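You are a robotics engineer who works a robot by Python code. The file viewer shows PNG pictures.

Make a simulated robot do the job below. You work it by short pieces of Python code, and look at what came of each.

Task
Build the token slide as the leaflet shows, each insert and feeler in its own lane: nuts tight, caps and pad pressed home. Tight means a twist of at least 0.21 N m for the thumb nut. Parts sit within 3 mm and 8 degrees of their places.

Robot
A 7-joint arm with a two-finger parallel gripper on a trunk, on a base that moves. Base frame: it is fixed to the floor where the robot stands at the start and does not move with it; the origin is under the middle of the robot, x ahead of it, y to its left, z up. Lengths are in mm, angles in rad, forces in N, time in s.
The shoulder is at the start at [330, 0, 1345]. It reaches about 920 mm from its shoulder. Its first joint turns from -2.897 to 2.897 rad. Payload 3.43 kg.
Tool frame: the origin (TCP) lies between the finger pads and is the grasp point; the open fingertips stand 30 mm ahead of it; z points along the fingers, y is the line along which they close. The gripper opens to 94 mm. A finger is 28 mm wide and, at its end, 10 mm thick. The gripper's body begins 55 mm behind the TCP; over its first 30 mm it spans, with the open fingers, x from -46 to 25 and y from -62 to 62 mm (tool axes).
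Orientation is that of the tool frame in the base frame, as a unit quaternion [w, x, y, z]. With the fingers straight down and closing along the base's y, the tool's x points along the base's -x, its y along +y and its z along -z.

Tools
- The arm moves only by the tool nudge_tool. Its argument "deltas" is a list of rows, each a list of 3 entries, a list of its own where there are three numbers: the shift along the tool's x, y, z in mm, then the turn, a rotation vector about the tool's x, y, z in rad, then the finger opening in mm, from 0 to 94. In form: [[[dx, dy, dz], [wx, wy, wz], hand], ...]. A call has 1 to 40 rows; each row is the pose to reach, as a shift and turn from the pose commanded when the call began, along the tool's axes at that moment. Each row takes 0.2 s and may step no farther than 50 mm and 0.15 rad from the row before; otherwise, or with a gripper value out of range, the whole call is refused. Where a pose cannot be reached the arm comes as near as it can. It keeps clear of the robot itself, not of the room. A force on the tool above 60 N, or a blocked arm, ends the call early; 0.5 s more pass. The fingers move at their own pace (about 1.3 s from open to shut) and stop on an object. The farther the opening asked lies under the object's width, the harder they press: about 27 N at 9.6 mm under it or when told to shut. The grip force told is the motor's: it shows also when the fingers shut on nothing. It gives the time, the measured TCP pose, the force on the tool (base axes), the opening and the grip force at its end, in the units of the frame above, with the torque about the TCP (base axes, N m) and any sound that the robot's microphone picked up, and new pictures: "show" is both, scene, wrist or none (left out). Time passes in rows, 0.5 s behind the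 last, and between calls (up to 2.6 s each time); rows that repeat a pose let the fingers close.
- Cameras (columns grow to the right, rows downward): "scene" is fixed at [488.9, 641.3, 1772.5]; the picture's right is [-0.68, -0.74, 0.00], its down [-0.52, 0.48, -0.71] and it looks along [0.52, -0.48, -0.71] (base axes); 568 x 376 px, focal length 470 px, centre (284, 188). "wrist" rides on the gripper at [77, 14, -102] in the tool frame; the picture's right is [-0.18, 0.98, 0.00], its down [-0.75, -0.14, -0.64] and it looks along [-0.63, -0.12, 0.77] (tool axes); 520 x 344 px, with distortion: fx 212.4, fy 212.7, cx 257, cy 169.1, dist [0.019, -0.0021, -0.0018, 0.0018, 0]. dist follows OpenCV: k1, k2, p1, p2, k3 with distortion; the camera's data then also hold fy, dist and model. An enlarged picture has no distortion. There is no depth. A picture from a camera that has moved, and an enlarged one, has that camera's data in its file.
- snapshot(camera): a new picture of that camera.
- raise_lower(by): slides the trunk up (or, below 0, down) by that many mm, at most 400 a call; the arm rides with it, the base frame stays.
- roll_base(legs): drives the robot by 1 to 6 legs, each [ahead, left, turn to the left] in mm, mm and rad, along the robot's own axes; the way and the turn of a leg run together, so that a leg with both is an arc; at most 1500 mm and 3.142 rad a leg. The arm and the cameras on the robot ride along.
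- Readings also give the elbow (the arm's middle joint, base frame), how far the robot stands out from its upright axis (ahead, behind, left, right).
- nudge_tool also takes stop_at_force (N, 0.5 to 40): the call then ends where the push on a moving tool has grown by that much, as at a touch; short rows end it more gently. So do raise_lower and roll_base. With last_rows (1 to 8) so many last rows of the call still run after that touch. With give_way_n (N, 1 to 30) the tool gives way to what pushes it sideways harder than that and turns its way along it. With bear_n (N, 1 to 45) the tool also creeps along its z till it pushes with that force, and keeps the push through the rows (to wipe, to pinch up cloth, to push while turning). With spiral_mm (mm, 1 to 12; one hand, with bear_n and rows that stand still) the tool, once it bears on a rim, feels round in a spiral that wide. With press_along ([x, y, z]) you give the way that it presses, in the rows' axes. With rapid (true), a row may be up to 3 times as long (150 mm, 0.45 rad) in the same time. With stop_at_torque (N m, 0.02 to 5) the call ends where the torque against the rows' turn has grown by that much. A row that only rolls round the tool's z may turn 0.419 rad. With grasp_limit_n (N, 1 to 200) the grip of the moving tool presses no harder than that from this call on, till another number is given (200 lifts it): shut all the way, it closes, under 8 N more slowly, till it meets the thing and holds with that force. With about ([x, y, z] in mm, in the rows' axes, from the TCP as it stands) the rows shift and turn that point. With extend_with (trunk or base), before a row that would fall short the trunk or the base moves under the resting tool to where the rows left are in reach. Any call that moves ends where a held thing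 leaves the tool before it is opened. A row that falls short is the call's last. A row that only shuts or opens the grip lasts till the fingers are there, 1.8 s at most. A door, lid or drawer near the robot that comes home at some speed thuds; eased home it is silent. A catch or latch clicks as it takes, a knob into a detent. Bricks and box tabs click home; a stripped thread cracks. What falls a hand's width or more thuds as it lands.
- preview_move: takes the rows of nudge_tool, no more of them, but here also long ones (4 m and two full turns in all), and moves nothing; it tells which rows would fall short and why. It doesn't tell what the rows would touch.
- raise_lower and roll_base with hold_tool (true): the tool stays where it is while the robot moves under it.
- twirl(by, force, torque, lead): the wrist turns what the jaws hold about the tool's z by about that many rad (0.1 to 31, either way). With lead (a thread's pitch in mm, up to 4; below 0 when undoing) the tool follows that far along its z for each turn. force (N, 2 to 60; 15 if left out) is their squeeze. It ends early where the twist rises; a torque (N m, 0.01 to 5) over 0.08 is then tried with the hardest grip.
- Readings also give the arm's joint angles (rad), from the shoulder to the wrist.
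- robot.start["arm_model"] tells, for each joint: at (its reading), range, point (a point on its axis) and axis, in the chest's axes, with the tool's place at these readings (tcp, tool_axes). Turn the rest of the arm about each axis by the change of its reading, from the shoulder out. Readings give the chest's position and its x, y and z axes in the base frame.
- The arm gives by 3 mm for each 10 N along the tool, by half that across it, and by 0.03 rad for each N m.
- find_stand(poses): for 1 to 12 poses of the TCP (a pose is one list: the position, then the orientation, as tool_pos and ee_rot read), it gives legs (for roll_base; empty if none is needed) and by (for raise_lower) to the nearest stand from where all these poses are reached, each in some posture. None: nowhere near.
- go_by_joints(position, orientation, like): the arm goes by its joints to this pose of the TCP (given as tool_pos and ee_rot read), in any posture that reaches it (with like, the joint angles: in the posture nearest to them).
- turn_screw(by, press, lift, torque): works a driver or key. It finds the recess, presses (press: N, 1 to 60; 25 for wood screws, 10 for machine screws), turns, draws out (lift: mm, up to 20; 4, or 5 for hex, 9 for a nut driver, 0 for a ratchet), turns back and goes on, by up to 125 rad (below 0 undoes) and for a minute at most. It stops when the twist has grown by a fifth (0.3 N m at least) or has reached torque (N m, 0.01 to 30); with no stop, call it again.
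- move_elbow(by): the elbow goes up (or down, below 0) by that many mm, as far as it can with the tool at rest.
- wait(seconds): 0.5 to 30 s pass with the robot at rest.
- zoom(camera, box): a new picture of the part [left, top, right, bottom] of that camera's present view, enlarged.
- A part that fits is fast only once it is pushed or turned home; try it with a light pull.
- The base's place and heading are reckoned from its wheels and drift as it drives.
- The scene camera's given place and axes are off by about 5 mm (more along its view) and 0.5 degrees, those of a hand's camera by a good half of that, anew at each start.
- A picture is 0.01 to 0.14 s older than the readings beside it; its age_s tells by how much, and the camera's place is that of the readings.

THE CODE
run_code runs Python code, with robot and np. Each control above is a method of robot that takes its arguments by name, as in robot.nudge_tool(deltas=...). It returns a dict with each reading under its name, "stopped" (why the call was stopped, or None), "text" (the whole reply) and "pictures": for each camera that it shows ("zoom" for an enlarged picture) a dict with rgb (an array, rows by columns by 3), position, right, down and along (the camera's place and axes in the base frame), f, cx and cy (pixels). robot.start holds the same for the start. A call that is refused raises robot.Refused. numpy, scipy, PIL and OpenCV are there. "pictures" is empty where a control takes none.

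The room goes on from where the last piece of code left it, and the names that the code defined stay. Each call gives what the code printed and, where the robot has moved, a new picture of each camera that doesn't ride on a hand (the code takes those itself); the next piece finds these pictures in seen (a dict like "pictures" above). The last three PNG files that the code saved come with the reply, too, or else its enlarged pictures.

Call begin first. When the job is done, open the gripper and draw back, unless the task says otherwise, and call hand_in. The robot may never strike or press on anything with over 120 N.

Request:
begin()

```text
The code runs in /workdir/runs/start0.
time_s: 0.0
tool_pos: [588.9, 316.3, 1184.0]
ee_rot: [0.0, 0.0, 1.0, 0.0]
contact_force: [-0.2, 0.6, -0.1]
ft_torque: [-0.03, 0.0, 0.01]
finger_gap: 94.0
grasp_force: 0.1
joint angles: [-1.831, 1.477, 1.384, 1.915, -1.545, -1.778, -0.073]
elbow: [272.4, 368.3, 1317.6]
trunk travel left (down, up): [-540.0, 70.0]
robot x, y, heading: [2.7, -0.3, -0.001]
stands out: [636.0, 450.0, 450.0, 290.0]
chest position: [327.8, -0.1, 1348.4]
chest axes: [[1.0, 0.0, -0.0001], [0.0, 1.0, -0.0002], [0.0001, 0.0002, 1.0]]
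at 0 s; pictures: scene
```

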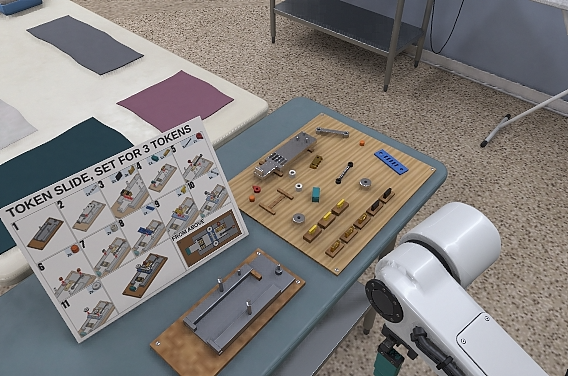

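```python
import json
print({k:(v if k not in('pictures',) else None) for k,v in robot.start.items()})
from PIL import Image
def save(p,name,scale=1):
    im=Image.fromarray(p['rgb'] if isinstance(p,dict) else p)
    if scale!=1: im=im.resize((int(im.width*scale),int(im.height*scale)),Image.LANCZOS)
    im.save(name); return im
r=robot.zoom(camera='scene',box=[0,110,255,345]); z=r['pictures']['zoom']; print(z['rgb'].shape, r['text']); save(z,'a.png')
r=robot.zoom(camera='scene',box=[225,105,440,280]); z=r['pictures']['zoom']; print(z['rgb'].shape); save(z,'b.png')
r=robot.zoom(camera='scene',box=[140,240,320,376]); z=r['pictures']['zoom']; print(z['rgb'].shape); save(z,'c.png')
```

```text
{'stopped': None, 'text': 'time_s: 0.0\ntool_pos: [588.9, 316.3, 1184.0]\nee_rot: [0.0, 0.0, 1.0, 0.0]\ncontact_force: [-0.2, 0.6, -0.1]\nft_torque: [-0.03, 0.0, 0.01]\nfinger_gap: 94.0\ngrasp_force: 0.1\njoint angles: [-1.831, 1.477, 1.384, 1.915, -1.545, -1.778, -0.073]\nelbow: [272.4, 368.3, 1317.6]\ntrunk travel left (down, up): [-540.0, 70.0]\nrobot x, y, heading: [2.7, -0.3, -0.001]\nstands out: [636.0, 450.0, 450.0, 290.0]\nchest position: [327.8, -0.1, 1348.4]\nchest axes: [[1.0, 0.0, -0.0001], [0.0, 1.0, -0.0002], [0.0001, 0.0002, 1.0]]', 'time_s': 0.0, 'tool_pos': [588.9, 316.3, 1184.0], 'ee_rot': [0.0, 0.0, 1.0, 0.0], 'contact_force': [-0.2, 0.6, -0.1], 'ft_torque': [-0.03, 0.0, 0.01], 'finger_gap': 94.0, 'grasp_force': 0.1, 'joint angles': [-1.831, 1.477, 1.384, 1.915, -1.545, -1.778, -0.073], 'elbow': [272.4, 368.3, 1317.6], 'trunk travel left (down, up)': [-540.0, 70.0], 'robot x, y, heading': [2.7, -0.3, -0.001], 'stands out': [636.0, 450.0, 450.0, 290.0], 'chest position': [327.8, -0.1, 1348.4], 'chest axes': [[1.0, 0.0, -0.0001], [0.0, 1.0, -0.0002], [0.0001, 0.0002,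 1.0]], 'pictures': None, 'arm_model': {'at': [-1.83155, 1.4762, 1.3837, 1.9155, -1.54409, -1.77867, -0.07295], 'range': [[-2.86234, 2.86234], [-1.15192, 2.16421], [-2.56563, 2.56563], [0.03491, 2.56563], [-2.86234, 2.86234], [-2.00713, 2.00713], [-3.00197, 3.00197]], 'point': [[-0.2, -0.2, 95.3], [-0.2, -0.2, -4.7], [-28.7, 106.9, -15.2], [-59.9, 366.8, -32.8], [45.7, 396.8, -12.0], [259.4, 316.5, 34.1], [259.4, 316.5, -35.9]], 'axis': [[0.0001, 0.0002, -1.0], [0.9662, 0.2578, 0.0002], [-0.2566, 0.9619, -0.0944], [0.2038, -0.0416, -0.9781], [0.9759, -0.0707, 0.2064], [-0.0722, -0.9974, 0.0], [0.0001, 0.0, -1.0]], 'slides': [False, False, False, False, False, False, False], 'tcp': [259.4, 316.5, -170.9], 'tool_axes': [[-1.0, -0.0007, -0.0001], [-0.0007, 1.0, 0.0], [0.0001, 0.0, -1.0]]}}
(376, 568, 3) 1.60 times; it has an f, cx and cy of its own
(376, 568, 3)
(376, 568, 3)
at 0 s; pictures: a.png, b.png, c.png
```

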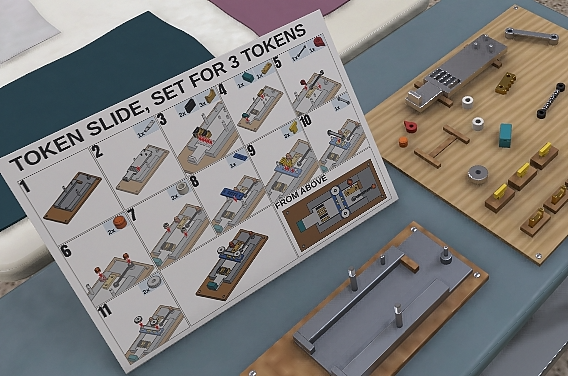

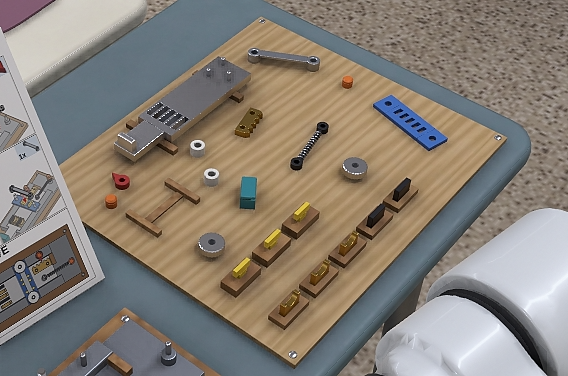

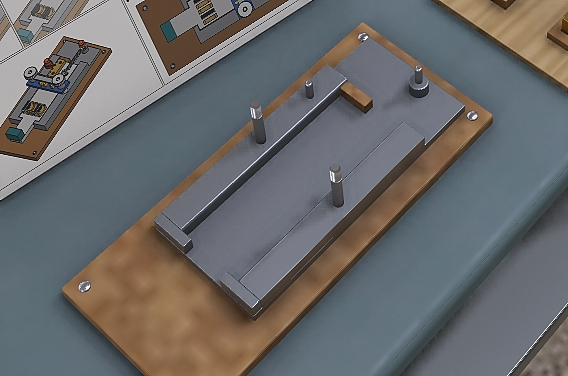

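```python
def zm(cam,box,name=None,scale=1):
    r=robot.zoom(camera=cam,box=[int(round(b)) for b in box]); z=r['pictures']['zoom']
    if name: save(z,name,scale)
    return z
def zc(cam,cx,cy,k=6,name=None,scale=1):
    W,H=(568,376) if cam=='scene' else (520,344)
    w,h=W/k/2,H/k/2
    cx=min(max(cx,w),W-w); cy=min(max(cy,h),H-h)
    return zm(cam,[cx-w,cy-h,cx+w,cy+h],name,scale)
zc('scene',60,225,6,'a.png',2)
zc('scene',135,190,6,'b.png',2)
zc('scene',185,168,6,'c.png',2)
```

```text
at 0 s; pictures: a.png, b.png, c.png
```

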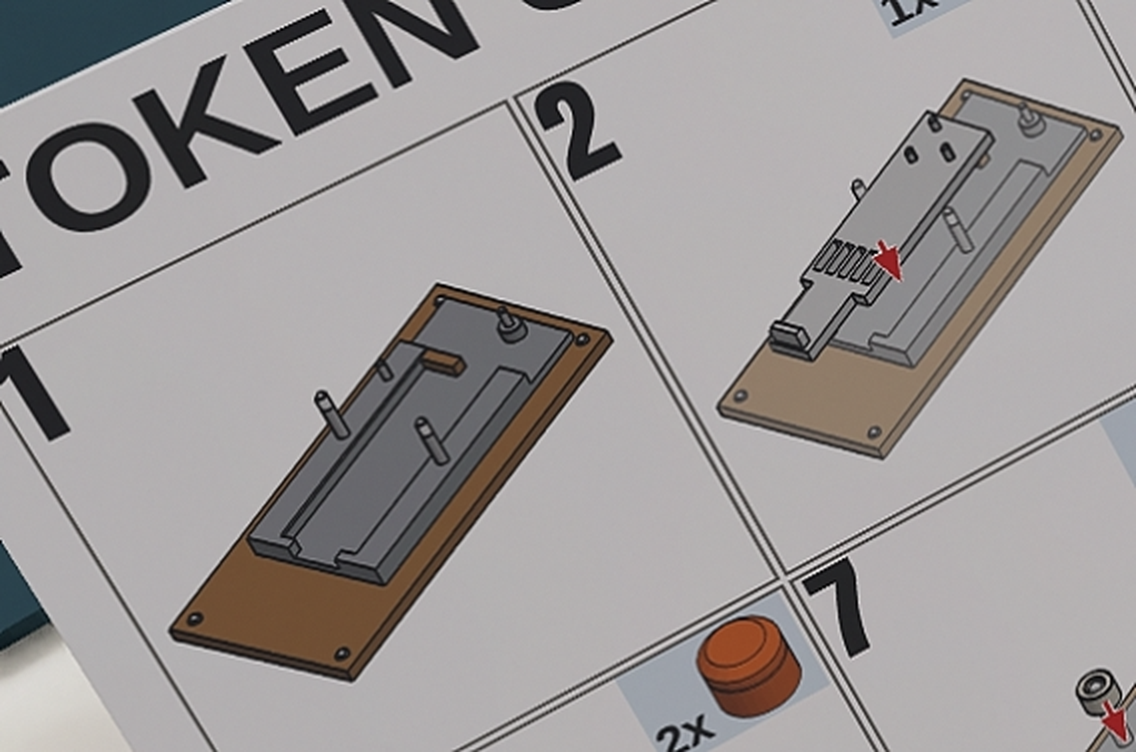

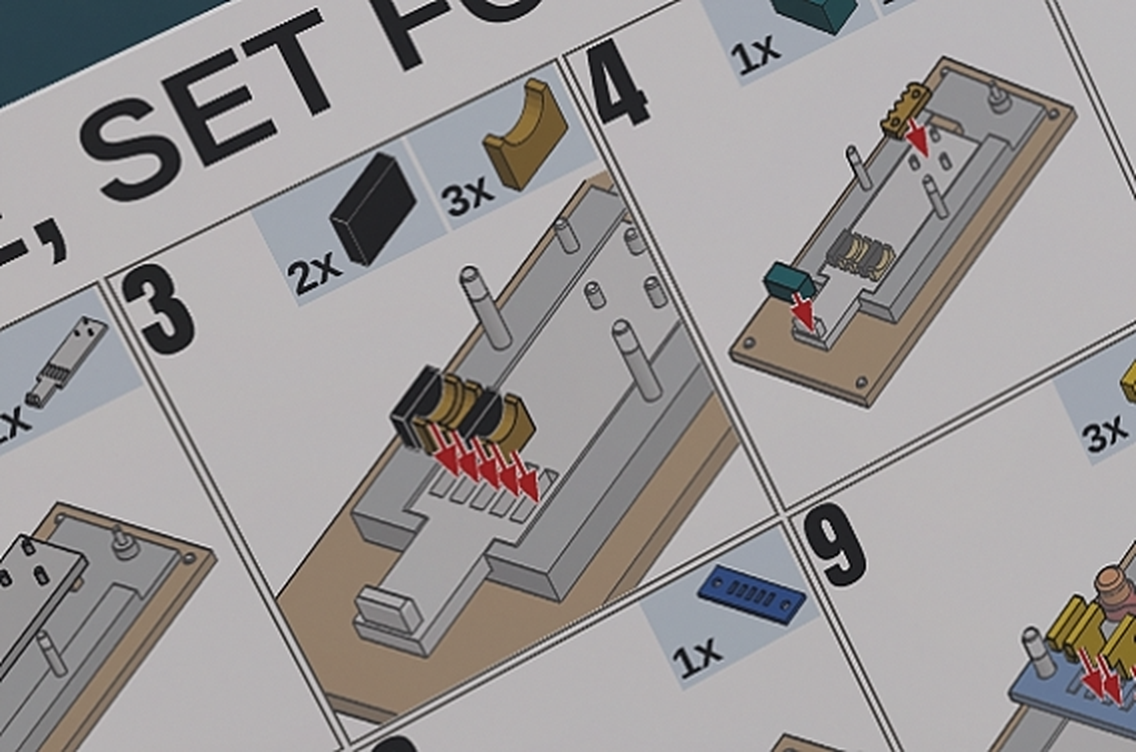

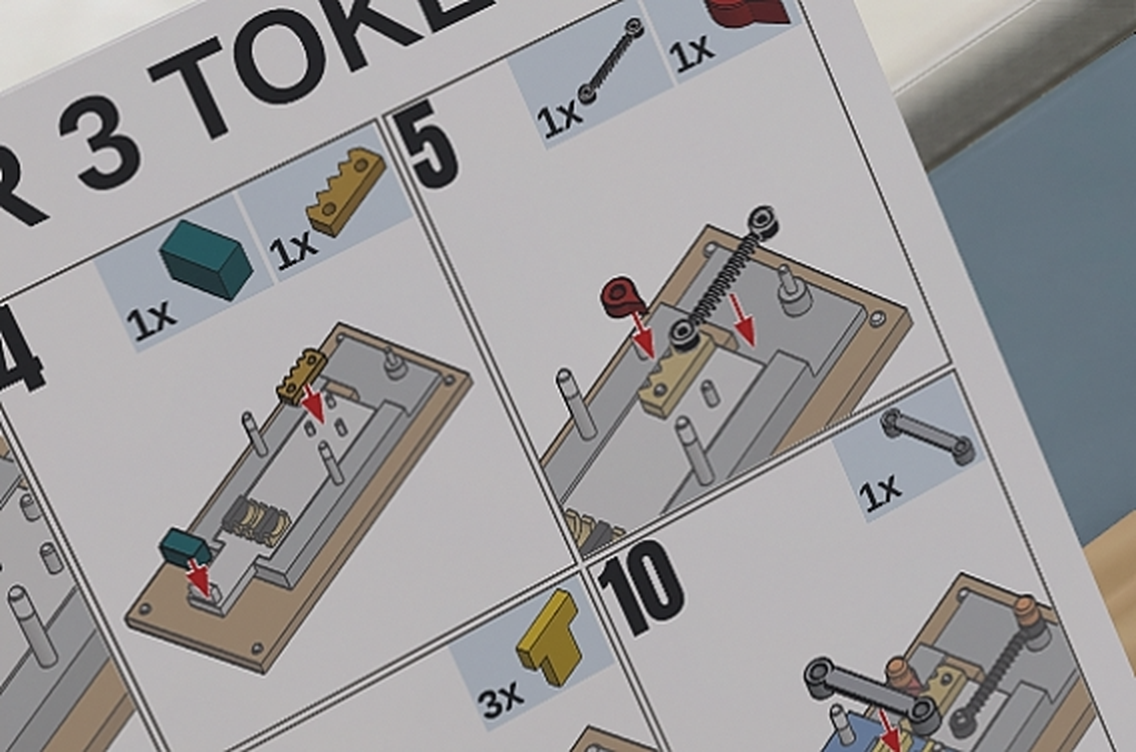

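```python
zc('scene',82,268,6,'a.png',2)
zc('scene',155,228,6,'b.png',2)
zc('scene',200,205,6,'c.png',2)
```

```text
at 0 s; pictures: a.png, b.png, c.png
```

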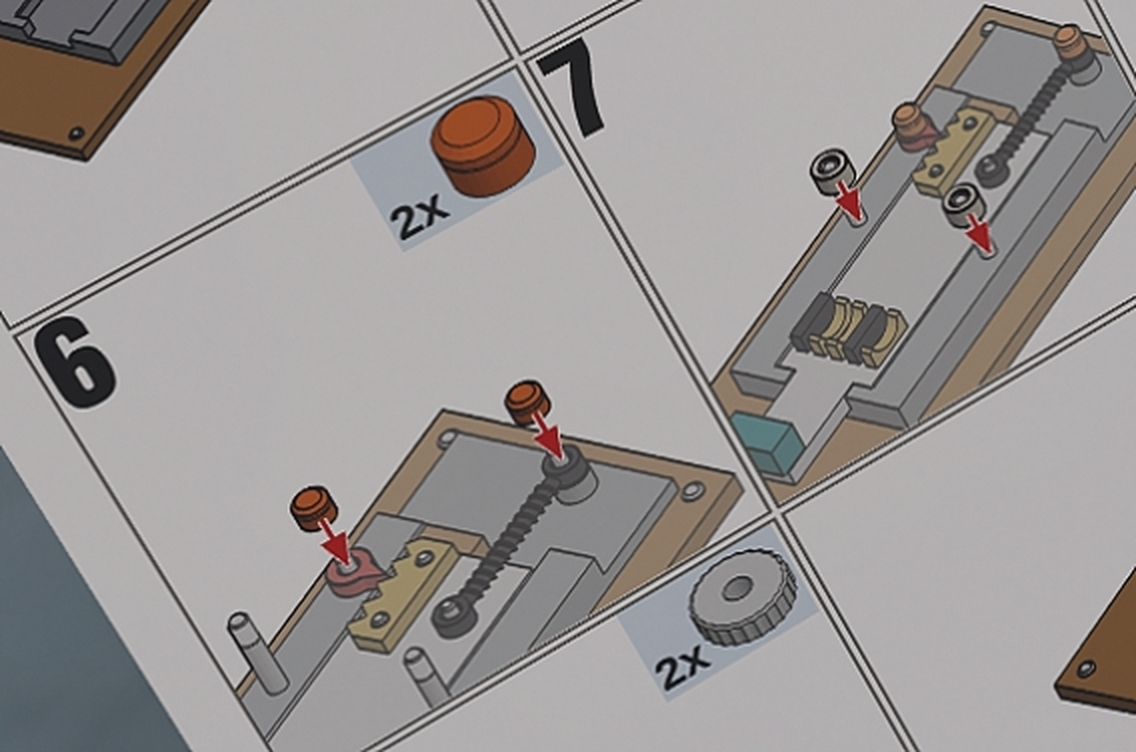

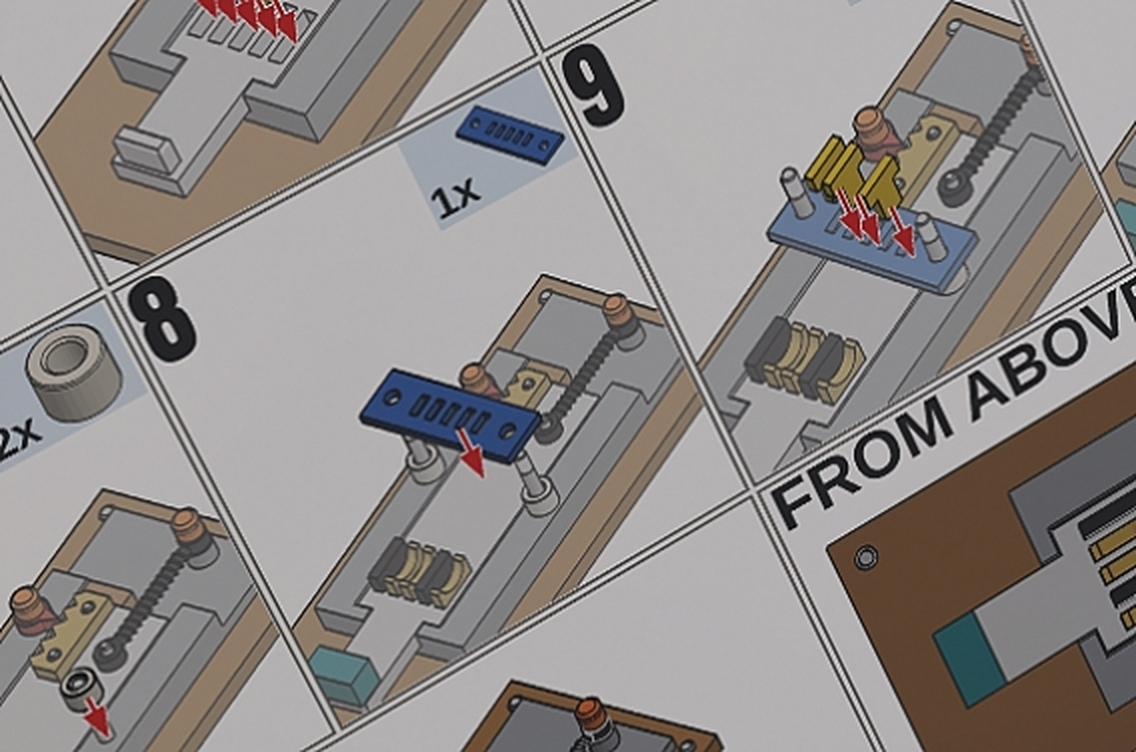

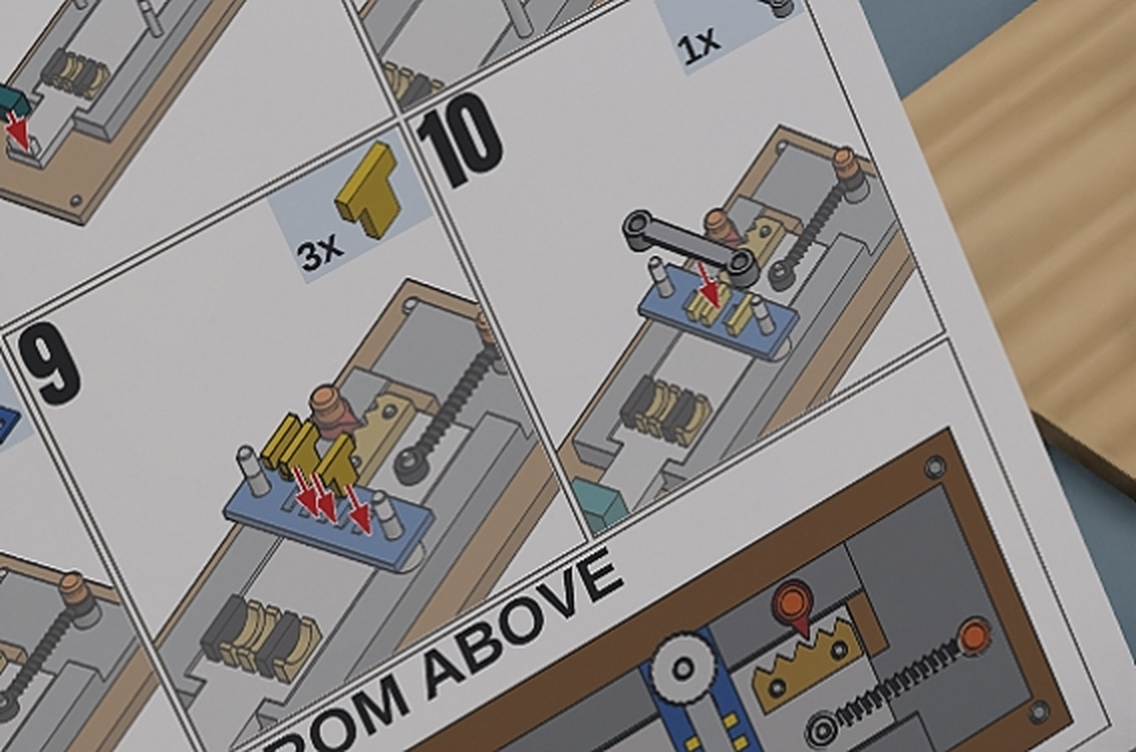

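```python
zc('scene',95,312,6,'a.png',2)
zc('scene',148,275,6,'b.png',2)
zc('scene',208,238,6,'c.png',2)
```

```text
at 0 s; pictures: a.png, b.png, c.png
```

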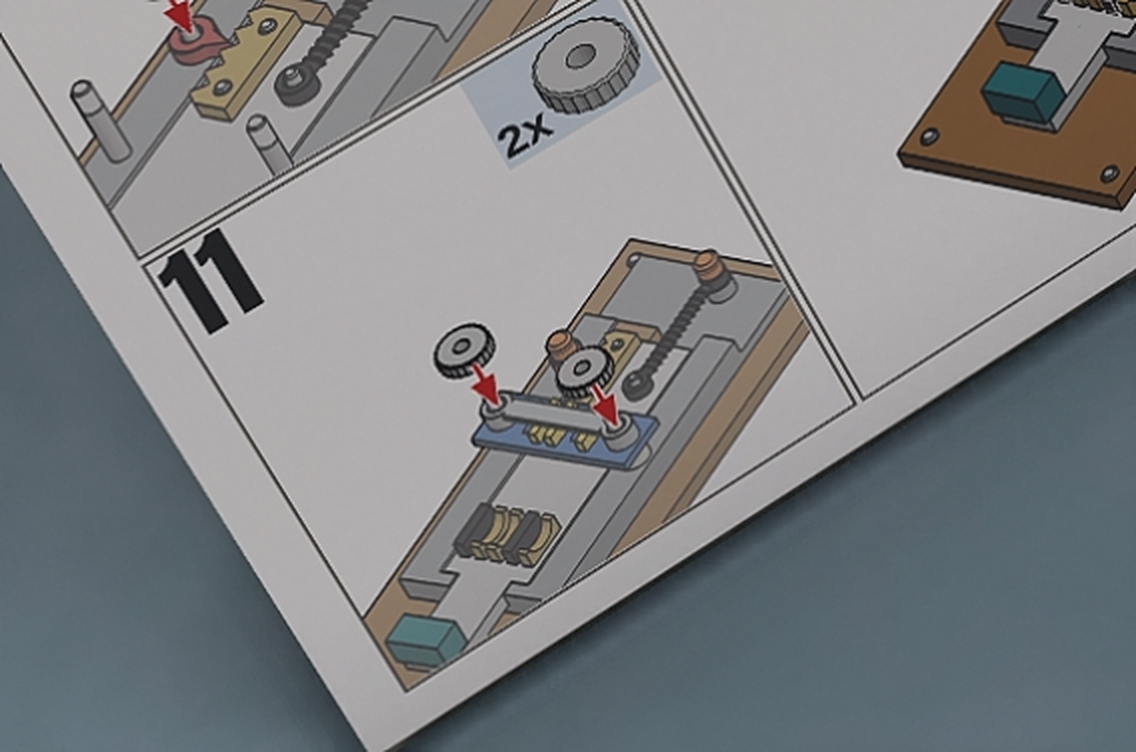

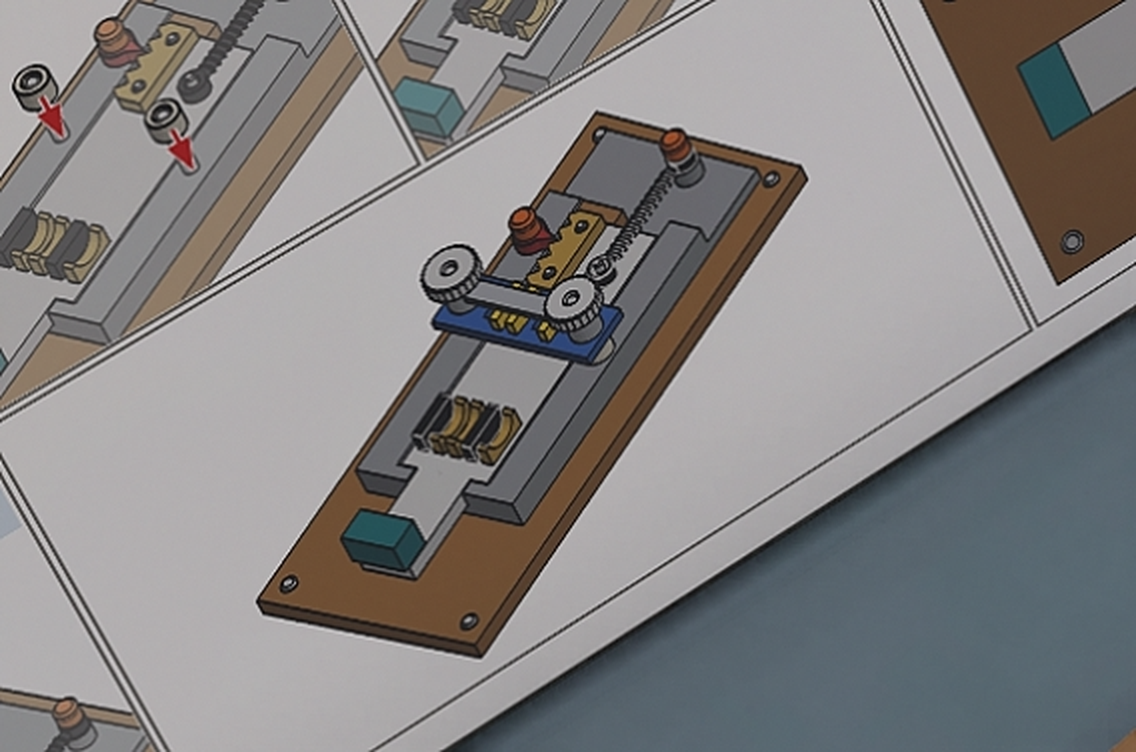

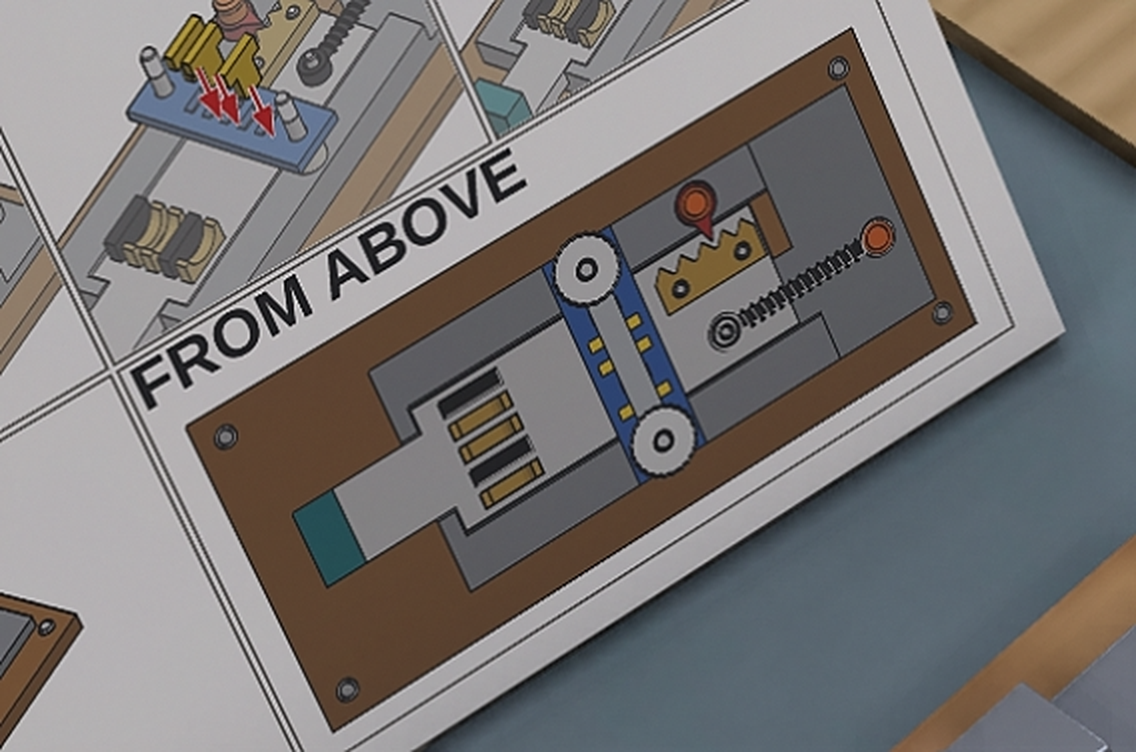

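```python
zc('scene',285,160,6,'a.png',2)
zc('scene',365,160,6,'b.png',2)
zc('scene',345,220,5,'c.png',2)
```

```text
at 0 s; pictures: a.png, b.png, c.png
```

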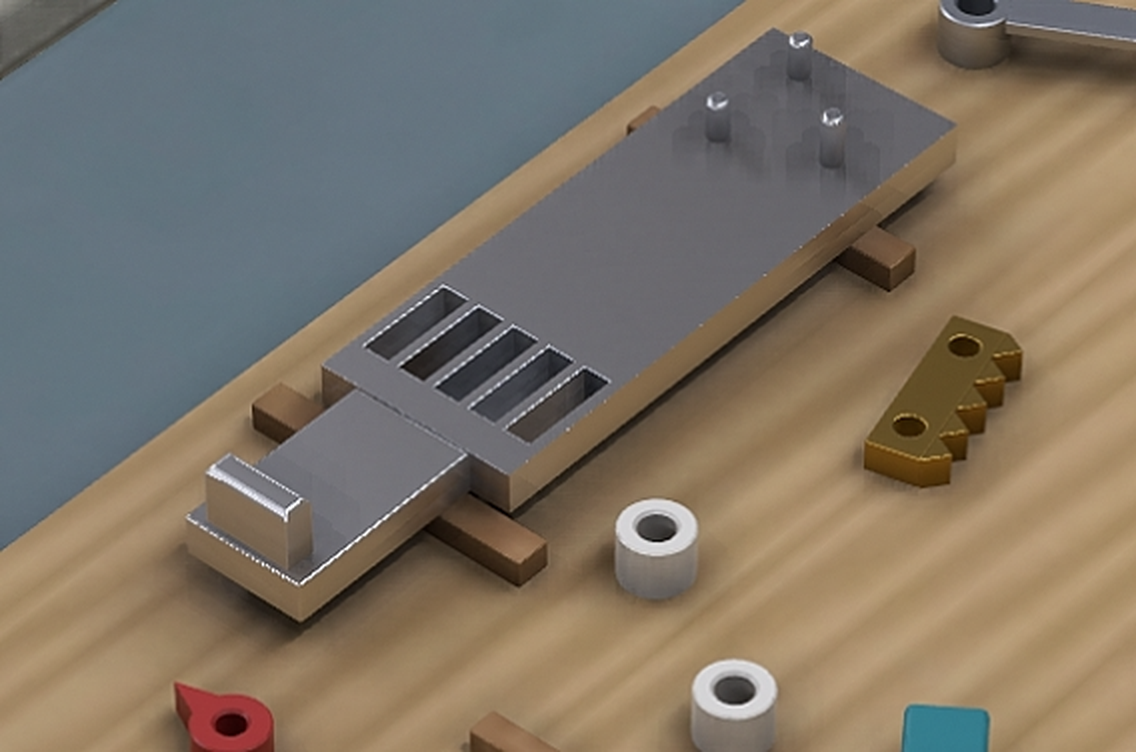

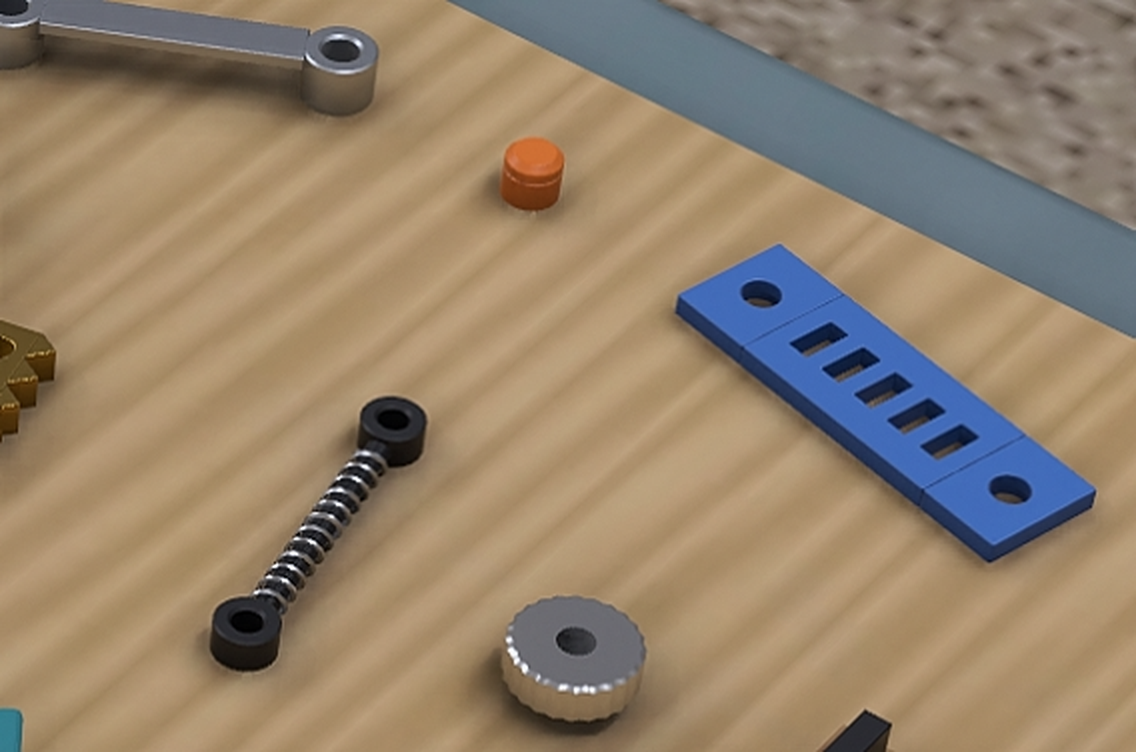

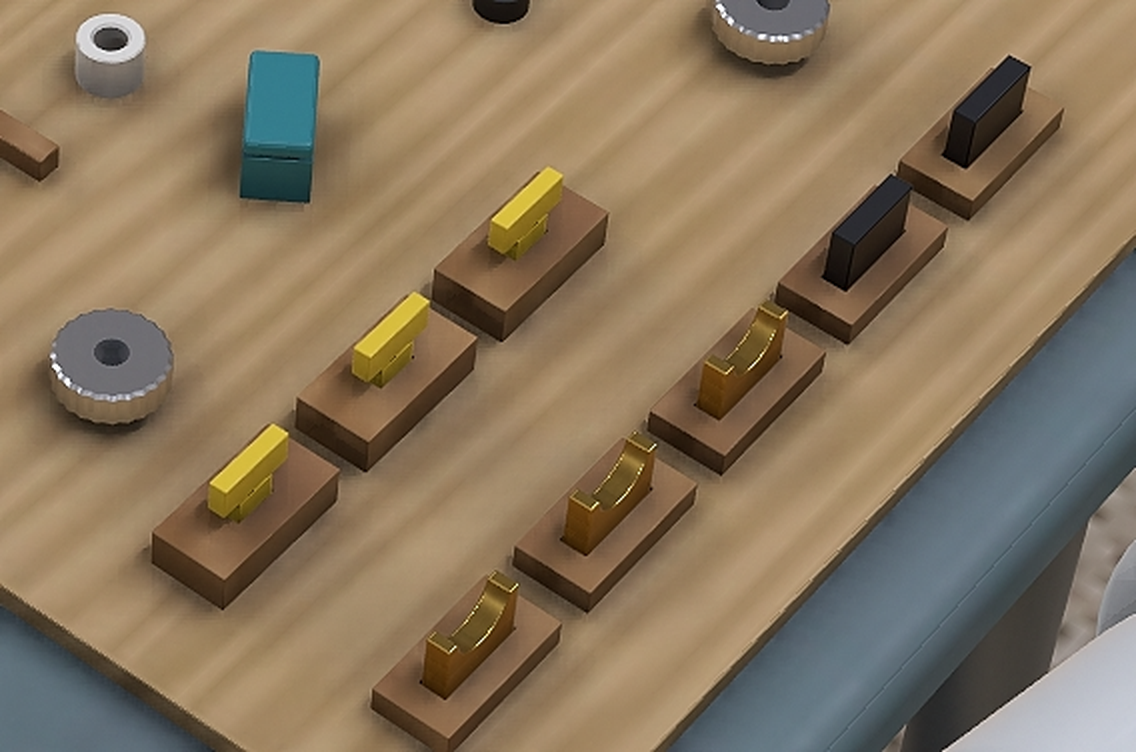

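```python
zc('scene',285,198,6,'a.png',2)
zc('scene',240,300,4.5,'b.png',2)
r=robot.snapshot(camera='wrist'); p=r['pictures']['wrist']; save(p,'c.png',2); print({k:v for k,v in p.items() if k!='rgb'})
r=robot.snapshot(camera='scene'); p=r['pictures']['scene']; print({k:v for k,v in p.items() if k!='rgb'})
import time
```

```text
{'position': array([ 512.1,  329.4, 1284.9]), 'right': array([0.1819, 0.9833, 0.    ]), 'down': array([ 0.7546, -0.1396,  0.6411]), 'along': array([ 0.6305, -0.1166, -0.7675]), 'f': 212.4, 'cx': 257.0, 'cy': 169.1, 'fy': 212.7, 'dist': array([ 0.019 , -0.0021, -0.0018,  0.0018,  0.    ]), 'model': 'radial', 'age_s': 0.025}
{'position': array([ 488.9,  641.3, 1772.5]), 'right': array([-0.6754, -0.7375,  0.    ]), 'down': array([-0.5223,  0.4783, -0.7061]), 'along': array([ 0.5207, -0.4768, -0.7082]), 'f': 470.4, 'cx': 284.0, 'cy': 188.0, 'age_s': 0.05}
at 0 s; pictures: a.png, b.png, c.png
```

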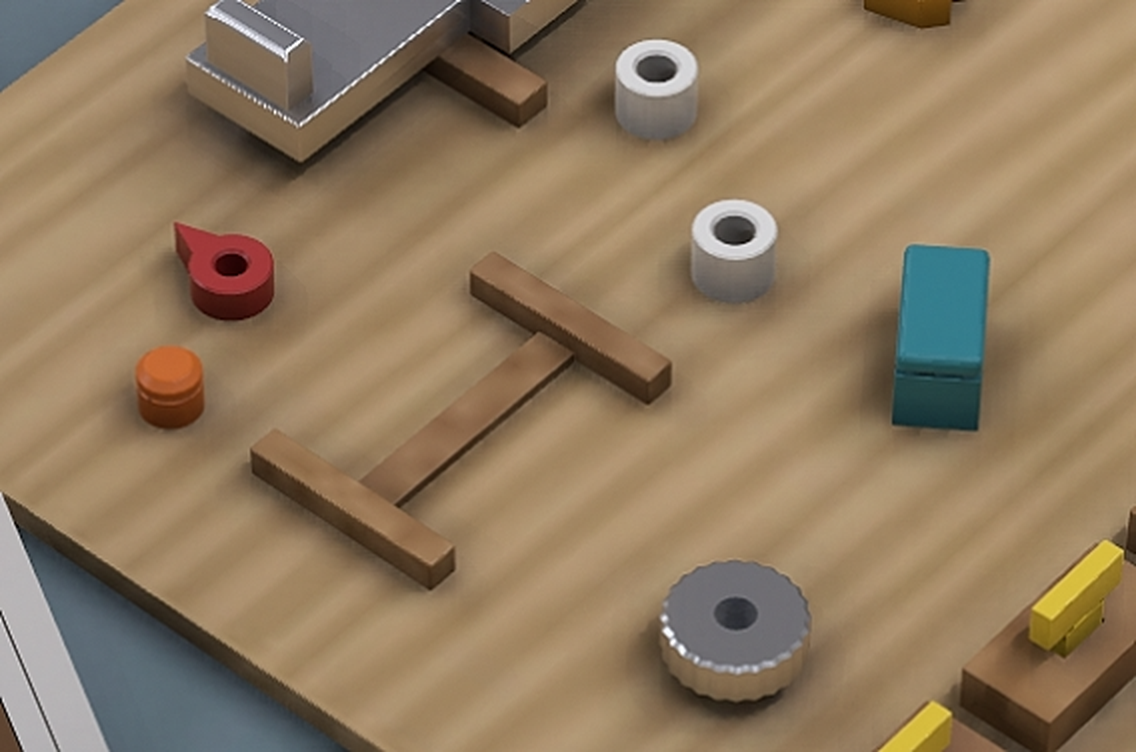

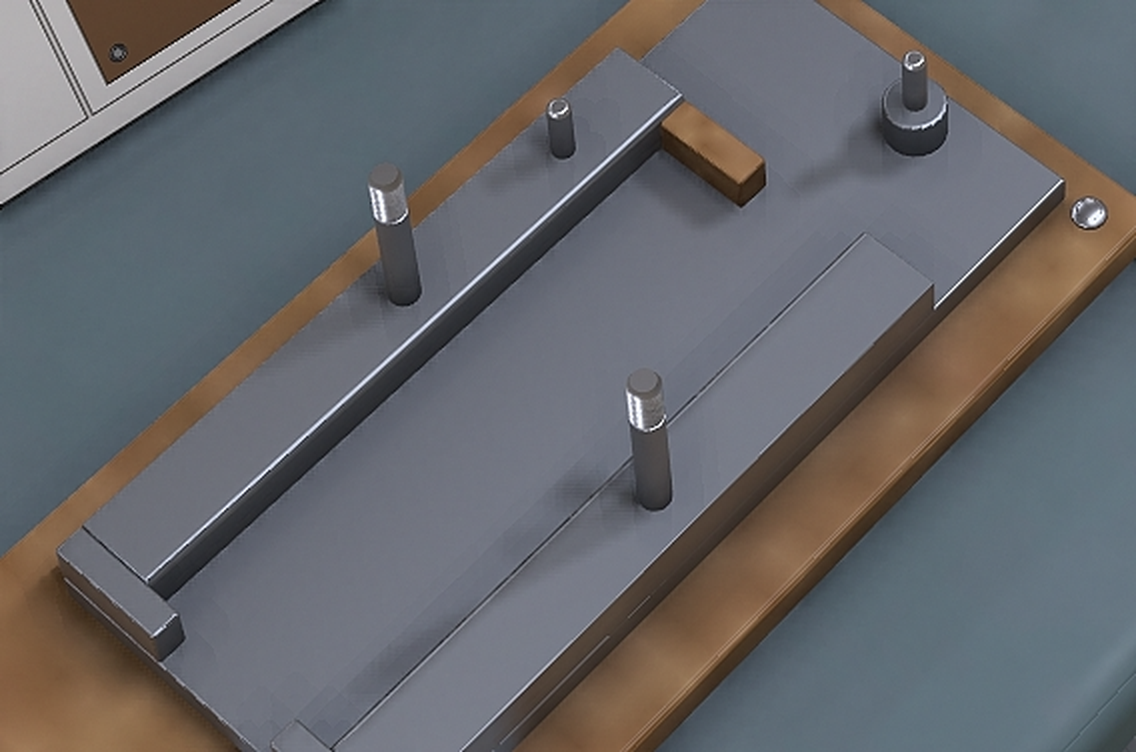

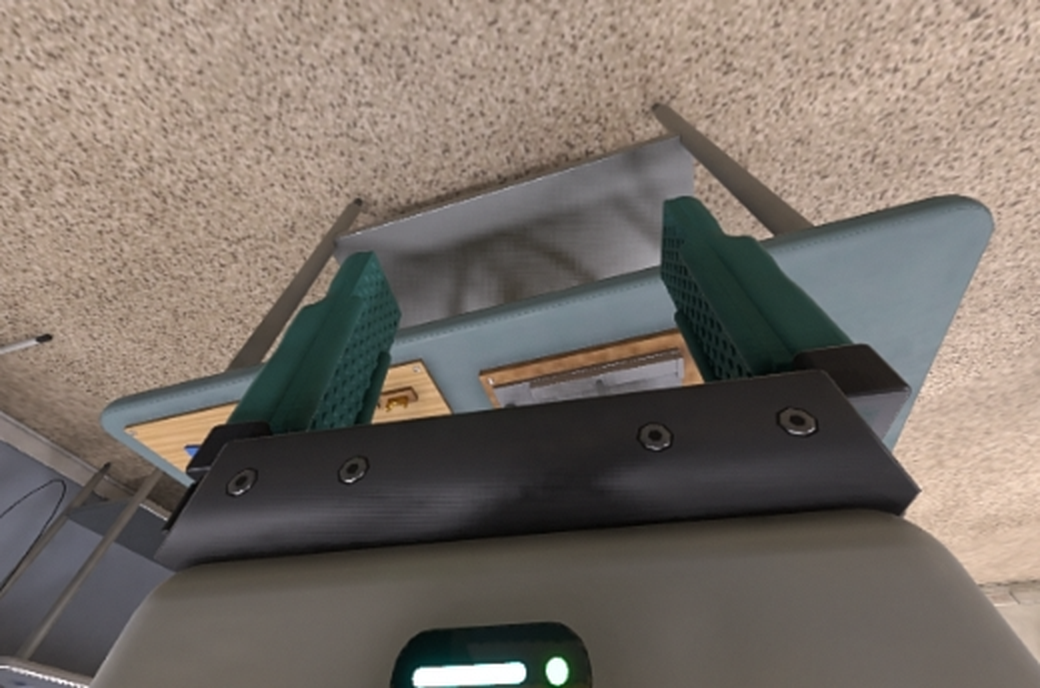

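```python
import cv2, pickle
from scipy.spatial.transform import Rotation as Rot
from scipy.optimize import least_squares
np.set_printoptions(precision=3,suppress=True,linewidth=150)
def q2R(q): return Rot.from_quat([q[1],q[2],q[3],q[0]]).as_matrix()
def R2q(R):
    q=Rot.from_matrix(R).as_quat(); return [q[3],q[0],q[1],q[2]]
def ray(p,u,v):
    fx=p['f']; fy=p.get('fy',fx)
    if 'dist' in p and p['dist'] is not None:
        K=np.array([[fx,0,p['cx']],[0,fy,p['cy']],[0,0,1.]])
        x,y=cv2.undistortPoints(np.array([[[u,v]]],float),K,np.array(p['dist'],float))[0,0]
    else: x,y=(u-p['cx'])/fx,(v-p['cy'])/fy
    d=np.array(p['right'])*x+np.array(p['down'])*y+np.array(p['along'])
    return np.array(p['position'],float),d/np.linalg.norm(d)
def onz(p,u,v,z):
    o,d=ray(p,u,v); return o+d*(z-o[2])/d[2]
def tri(rays):
    A=np.zeros((3,3));b=np.zeros(3)
    for o,d in rays:
        M=np.eye(3)-np.outer(d,d);A+=M;b+=M@o
    X=np.linalg.solve(A,b)
    return X,[np.linalg.norm(np.cross(X-o,d)) for o,d in rays]
def proj(p,X):
    X=np.atleast_2d(X)-p['position']
    x=X@p['right'];y=X@p['down'];z=X@p['along']
    x=x/z;y=y/z
    if 'dist' in p:
        k1,k2,p1,p2,k3=p['dist'];r2=x*x+y*y;c=1+k1*r2+k2*r2*r2
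        x,y=x*c+2*p1*x*y+p2*(r2+2*x*x),y*c+p1*(r2+2*y*y)+2*p2*x*y
    return np.c_[p['cx']+p['f']*x,p['cy']+p.get('fy',p['f'])*y]
S0=robot.snapshot(camera='scene')['pictures']['scene']
rr=robot.snapshot(camera='wrist');W0=rr['pictures']['wrist']; print(rr.keys(), rr['text'])
print(tri([ray(S0,303,281),ray(W0,240,187.5)]))
print(tri([ray(S0,337,275),ray(W0,210.5,180)]))
z=zc('wrist',260,172,3); print({k:v for k,v in z.items() if k!='rgb'}, z['rgb'].shape); save(z,'a.png',2)
```

```text
dict_keys(['stopped', 'text', 'taken', 'pictures']) taken
(array([896.91 , 211.144, 884.043]), [np.float64(1.5564024684065798), np.float64(1.5564024684066167)])
(array([857.71 , 142.342, 882.41 ]), [np.float64(1.1620611230862943), np.float64(1.1620611230861402)])
{'position': array([ 512.1,  329.4, 1284.9]), 'right': array([0.182, 0.983, 0.   ]), 'down': array([ 0.755, -0.14 ,  0.641]), 'along': array([ 0.63 , -0.117, -0.767]), 'f': 636.9, 'cx': 251.5, 'cy': 164.3, 'age_s': 0.025} (347, 520, 3)
at 0 s; pictures: a.png
```

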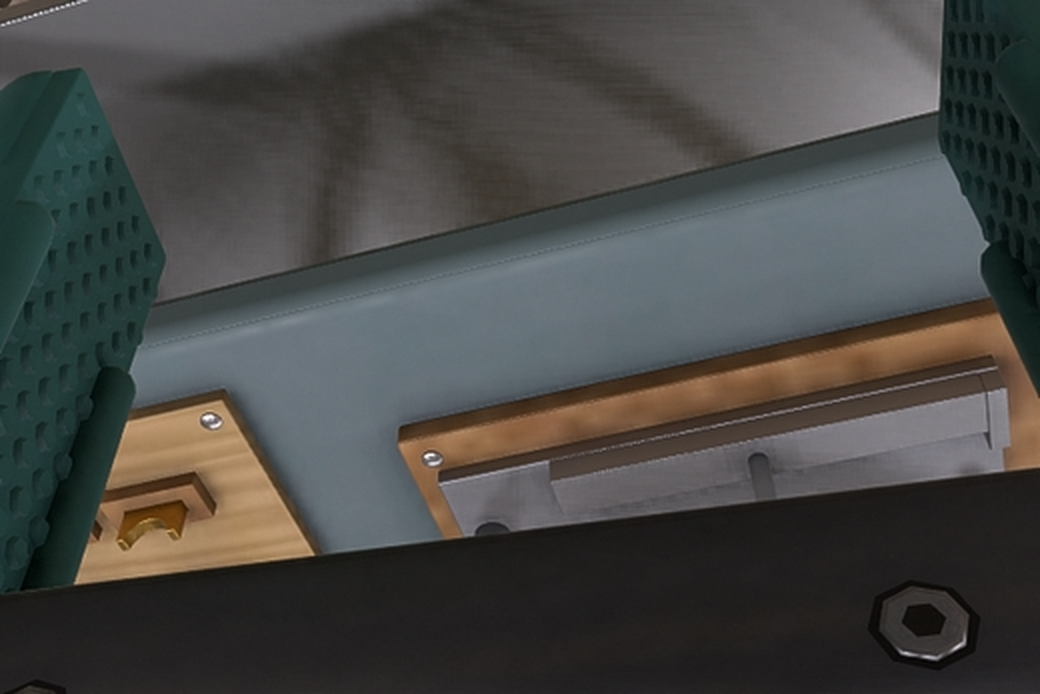

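```python
pts={'tray_nl':(337,275),'tray_nr':(436,168),'tray_fr':(323,113),'tray_fl':(228,182),'board1':(303,281),'board2':(258,248),'board3':(149,344),
'slide':(285,157),'rack':(316,163),'sp1':(292,174),'sp2':(298,188),'pawl':(257,190),'cap1':(251,199),'cap2':(361,144),'pad':(316,194),'nut1':(298,219),'nut2':(365,183),'spring':(344,173),'blue':(391,162),'bar':(332,132),'f1':(313,236),'f3':(340,210),'i1':(335,249),'i5':(387,196),'studA':(221,290),'studB':(250,313),'pawlpin':(239,274),'springpin':(279,271)}
for k,(u,v) in pts.items(): print(k,onz(S0,u,v,887))
print('leaf',onz(S0,79,342,875),onz(S0,249,234,875))
P=[[x,y,920,0,0,1,0] for x,y in [(880,-200),(1180,-180),(1180,130),(880,130),(960,450),(960,230)]]
print(robot.find_stand(poses=P)['text'])
```

```text
tray_nl [856.282 143.616 887.   ]
tray_nr [ 912.816 -318.971  887.   ]
tray_fr [1303.572 -271.829  887.   ]
tray_fl [1258.612  140.918  887.   ]
board1 [896.409 210.951 887.   ]
board2 [1034.013  225.287  887.   ]
board3 [997.556 541.203 887.   ]
slide [1229.888  -41.077  887.   ]
rack [1152.375  -88.029  887.   ]
sp1 [1165.098   -7.605  887.   ]
sp2 [1114.825   17.687  887.   ]
pawl [1182.713  102.885  887.   ]
cap1 [1168.095  135.598  887.   ]
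cap2 [1121.837 -244.348  887.   ]
pad [1066.831   -1.792  887.   ]
nut1 [1035.85    93.118  887.   ]
nut2 [1006.975 -128.166  887.   ]
spring [1071.594 -115.623  887.   ]
blue [1012.836 -246.609  887.   ]
bar [1218.082 -222.713  887.   ]
f1 [972.098 103.974 887.   ]
f3 [985.715  -6.471 887.   ]
i1 [909.353  93.53  887.   ]
i5 [ 936.354 -133.473  887.   ]
studA [1000.786  359.281  887.   ]
studB [914.658 348.324 887.   ]
pawlpin [1006.925  304.14   887.   ]
springpin [952.201 232.392 887.   ]
leaf [1104.245  642.435  875.   ] [1089.21   208.105  875.   ]
legs: [[375.0, 0.0, 0.0]]
by: 0.0
at 0 s; pictures: scene
```

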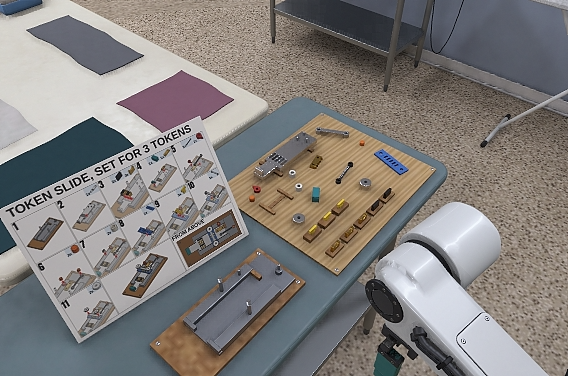

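```python
for uv in [(60,201),(125,185),(220,162),(320,137),(400,115),(470,99)]: print('edge',onz(W0,*uv,865))
print('leg feet',onz(W0,180,101,0),onz(W0,328,53,0))
class St: pass
st=St()
st.r=robot.start
def upd(r):
    if 'tool_pos' in r: st.r=r
    return r
def pos(): return np.array(st.r['tool_pos'],float)
def Rm(): return q2R(st.r['ee_rot'])
rows=[[[0,0,0],[0,0.12*i,0],94] for i in range(1,5)]
print(robot.preview_move(deltas=rows)['text'])
r=upd(robot.nudge_tool(deltas=rows,show='wrist')); print(r['text']); save(r['pictures']['wrist'],'a.png',2); W1=r['pictures']['wrist']
```

```text
edge [ 872.612 -321.694  865.   ]
edge [ 847.462 -100.266  865.   ]
edge [817.452 178.614 865.   ]
edge [789.629 424.078 865.   ]
edge [766.57  587.954 865.   ]
edge [756.693 713.806 865.   ]
leg feet [ 941.169 -235.996   -0.   ] [839.199 656.373   0.   ]
would fall short: row 4 (row 4: the arm would meet the robot's body; short by 0.0 mm and 0.157 rad; another posture of the arm reaches the last pose; with extend_with the robot looks for a place from which the rows are in reach)
time_s: 1.9
tool_pos: [589.1, 316.3, 1182.5]
ee_rot: [-0.156, 0.0, 0.988, 0.002]
contact_force: [0.5, -0.2, 0.1]
ft_torque: [-0.03, -0.01, 0.01]
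finger_gap: 94.0
grasp_force: 0.1
joint angles: [-1.677, 1.562, 1.504, 1.768, -1.604, -1.951, -0.099]
elbow: [329.0, 370.9, 1345.0]
out of reach, approached as far as the arm can: row 4 (row 4: the arm would meet the robot's body; short by 0.0 mm and 0.157 rad)
joints allow a turn about the tool's z of: [2.967, -1.047]
trunk travel left (down, up): [-540.0, 70.0]
robot x, y, heading: [2.7, -0.3, -0.001]
stands out: [706.0, 450.0, 452.0, 290.0]
chest position: [330.2, -0.2, 1353.9]
chest axes: [[1.0, 0.0, -0.0002], [0.0, 1.0, -0.0002], [0.0002, 0.0002, 1.0]]
at 2 s; pictures: scene, a.png
```

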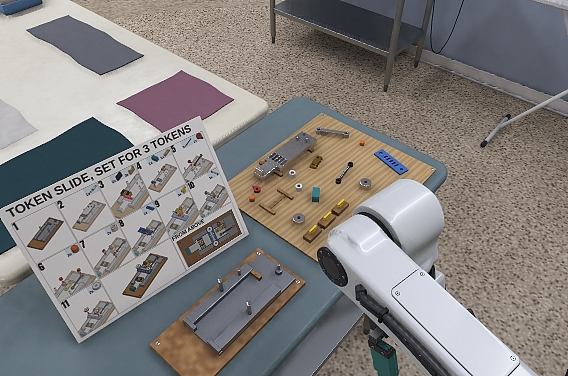

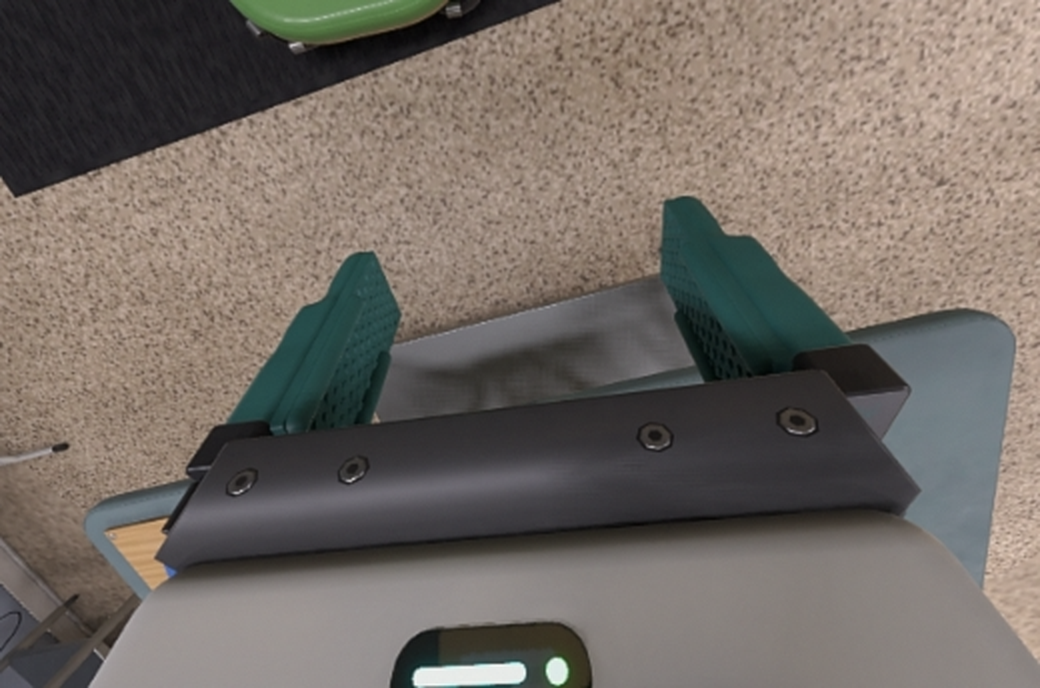

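```python
for z in (0,100,200,300): print(z,onz(W1,160,22,z),onz(W1,148,26,z),onz(W1,210,10,z))
def rows_to(p1,R1,hand,p0=None,R0=None,step=40,astep=0.13,n=None,hold=0):
    p0=pos() if p0 is None else p0; R0=Rm() if R0 is None else R0
    d=R0.T@(np.array(p1,float)-p0); w=Rot.from_matrix(R0.T@R1).as_rotvec()
    if n is None: n=max(1,int(np.ceil(max(np.linalg.norm(d)/step,np.linalg.norm(w)/astep))))
    rows=[[list(map(float,d*i/n)),list(map(float,w*i/n)),float(hand)] for i in range(1,n+1)]
    return rows+[rows[-1]]*hold
RD=np.diag([-1.,1,-1])
def Rz(a): return Rot.from_rotvec([0,0,a]).as_matrix()
def Ry(deg): return Rz(np.radians(deg))@RD
r=upd(robot.nudge_tool(deltas=rows_to([589,316,1184],RD,94))); print(r['text'])
```

```text
0 [ 163.786 -191.244    0.   ] [ 168.738 -261.1      0.   ] [163.405  82.316   0.   ]
100 [ 193.286 -151.253  100.   ] [ 197.858 -215.745  100.   ] [192.935 101.303 100.   ]
200 [ 222.787 -111.262  200.   ] [ 226.979 -170.39   200.   ] [222.465 120.29  200.   ]
300 [252.287 -71.271 300.   ] [ 256.099 -125.036  300.   ] [251.994 139.277 300.   ]
time_s: 2.9
tool_pos: [590.5, 315.2, 1184.5]
ee_rot: [-0.001, 0.001, 1.0, 0.0]
contact_force: [0.0, -0.5, -0.7]
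ft_torque: [0.01, -0.01, 0.01]
finger_gap: 94.0
grasp_force: 0.1
joint angles: [-1.847, 1.511, 1.484, 1.923, -1.545, -1.674, -0.072]
elbow: [264.6, 368.7, 1352.6]
joints allow a turn about the tool's z of: [2.967, -2.967]
trunk travel left (down, up): [-540.0, 70.0]
robot x, y, heading: [2.7, -0.3, -0.001]
stands out: [636.0, 450.0, 449.0, 290.0]
chest position: [329.7, 0.2, 1375.6]
chest axes: [[1.0, -0.0001, -0.0001], [0.0001, 1.0, -0.0001], [0.0001, 0.0001, 1.0]]
at 3 s; pictures: scene
```

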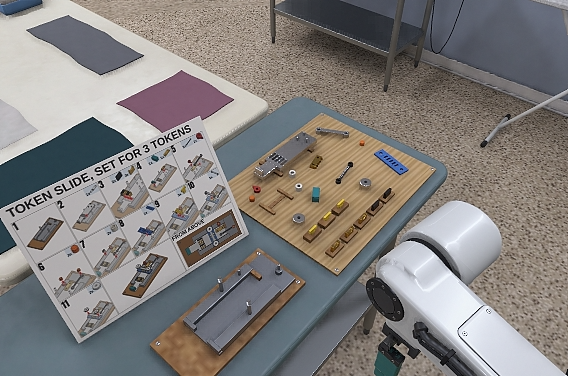

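```python
r=upd(robot.roll_base(legs=[[340,0,0]])); print(r['text'])
p=robot.snapshot(camera='wrist')['pictures']['wrist']; save(p,'a.png',2)
```

```text
time_s: 6.3
tool_pos: [928.5, 322.9, 1180.3]
ee_rot: [-0.001, -0.002, 1.0, 0.0]
contact_force: [0.8, 0.5, -0.2]
ft_torque: [0.01, -0.01, 0.01]
finger_gap: 94.0
grasp_force: 0.0
joint angles: [-1.897, 1.517, 1.466, 1.963, -1.559, -1.677, -0.061]
elbow: [583.5, 366.8, 1354.0]
trunk travel left (down, up): [-566.0, 44.0]
robot x, y, heading: [338.6, 0.0, 0.005]
stands out: [638.0, 429.0, 447.0, 295.0]
chest position: [690.3, 6.8, 1368.5]
chest axes: [[0.9999, 0.0065, -0.0152], [-0.0065, 1.0, -0.0002], [0.0152, 0.0003, 0.9999]]
at 6 s; pictures: scene, a.png
```

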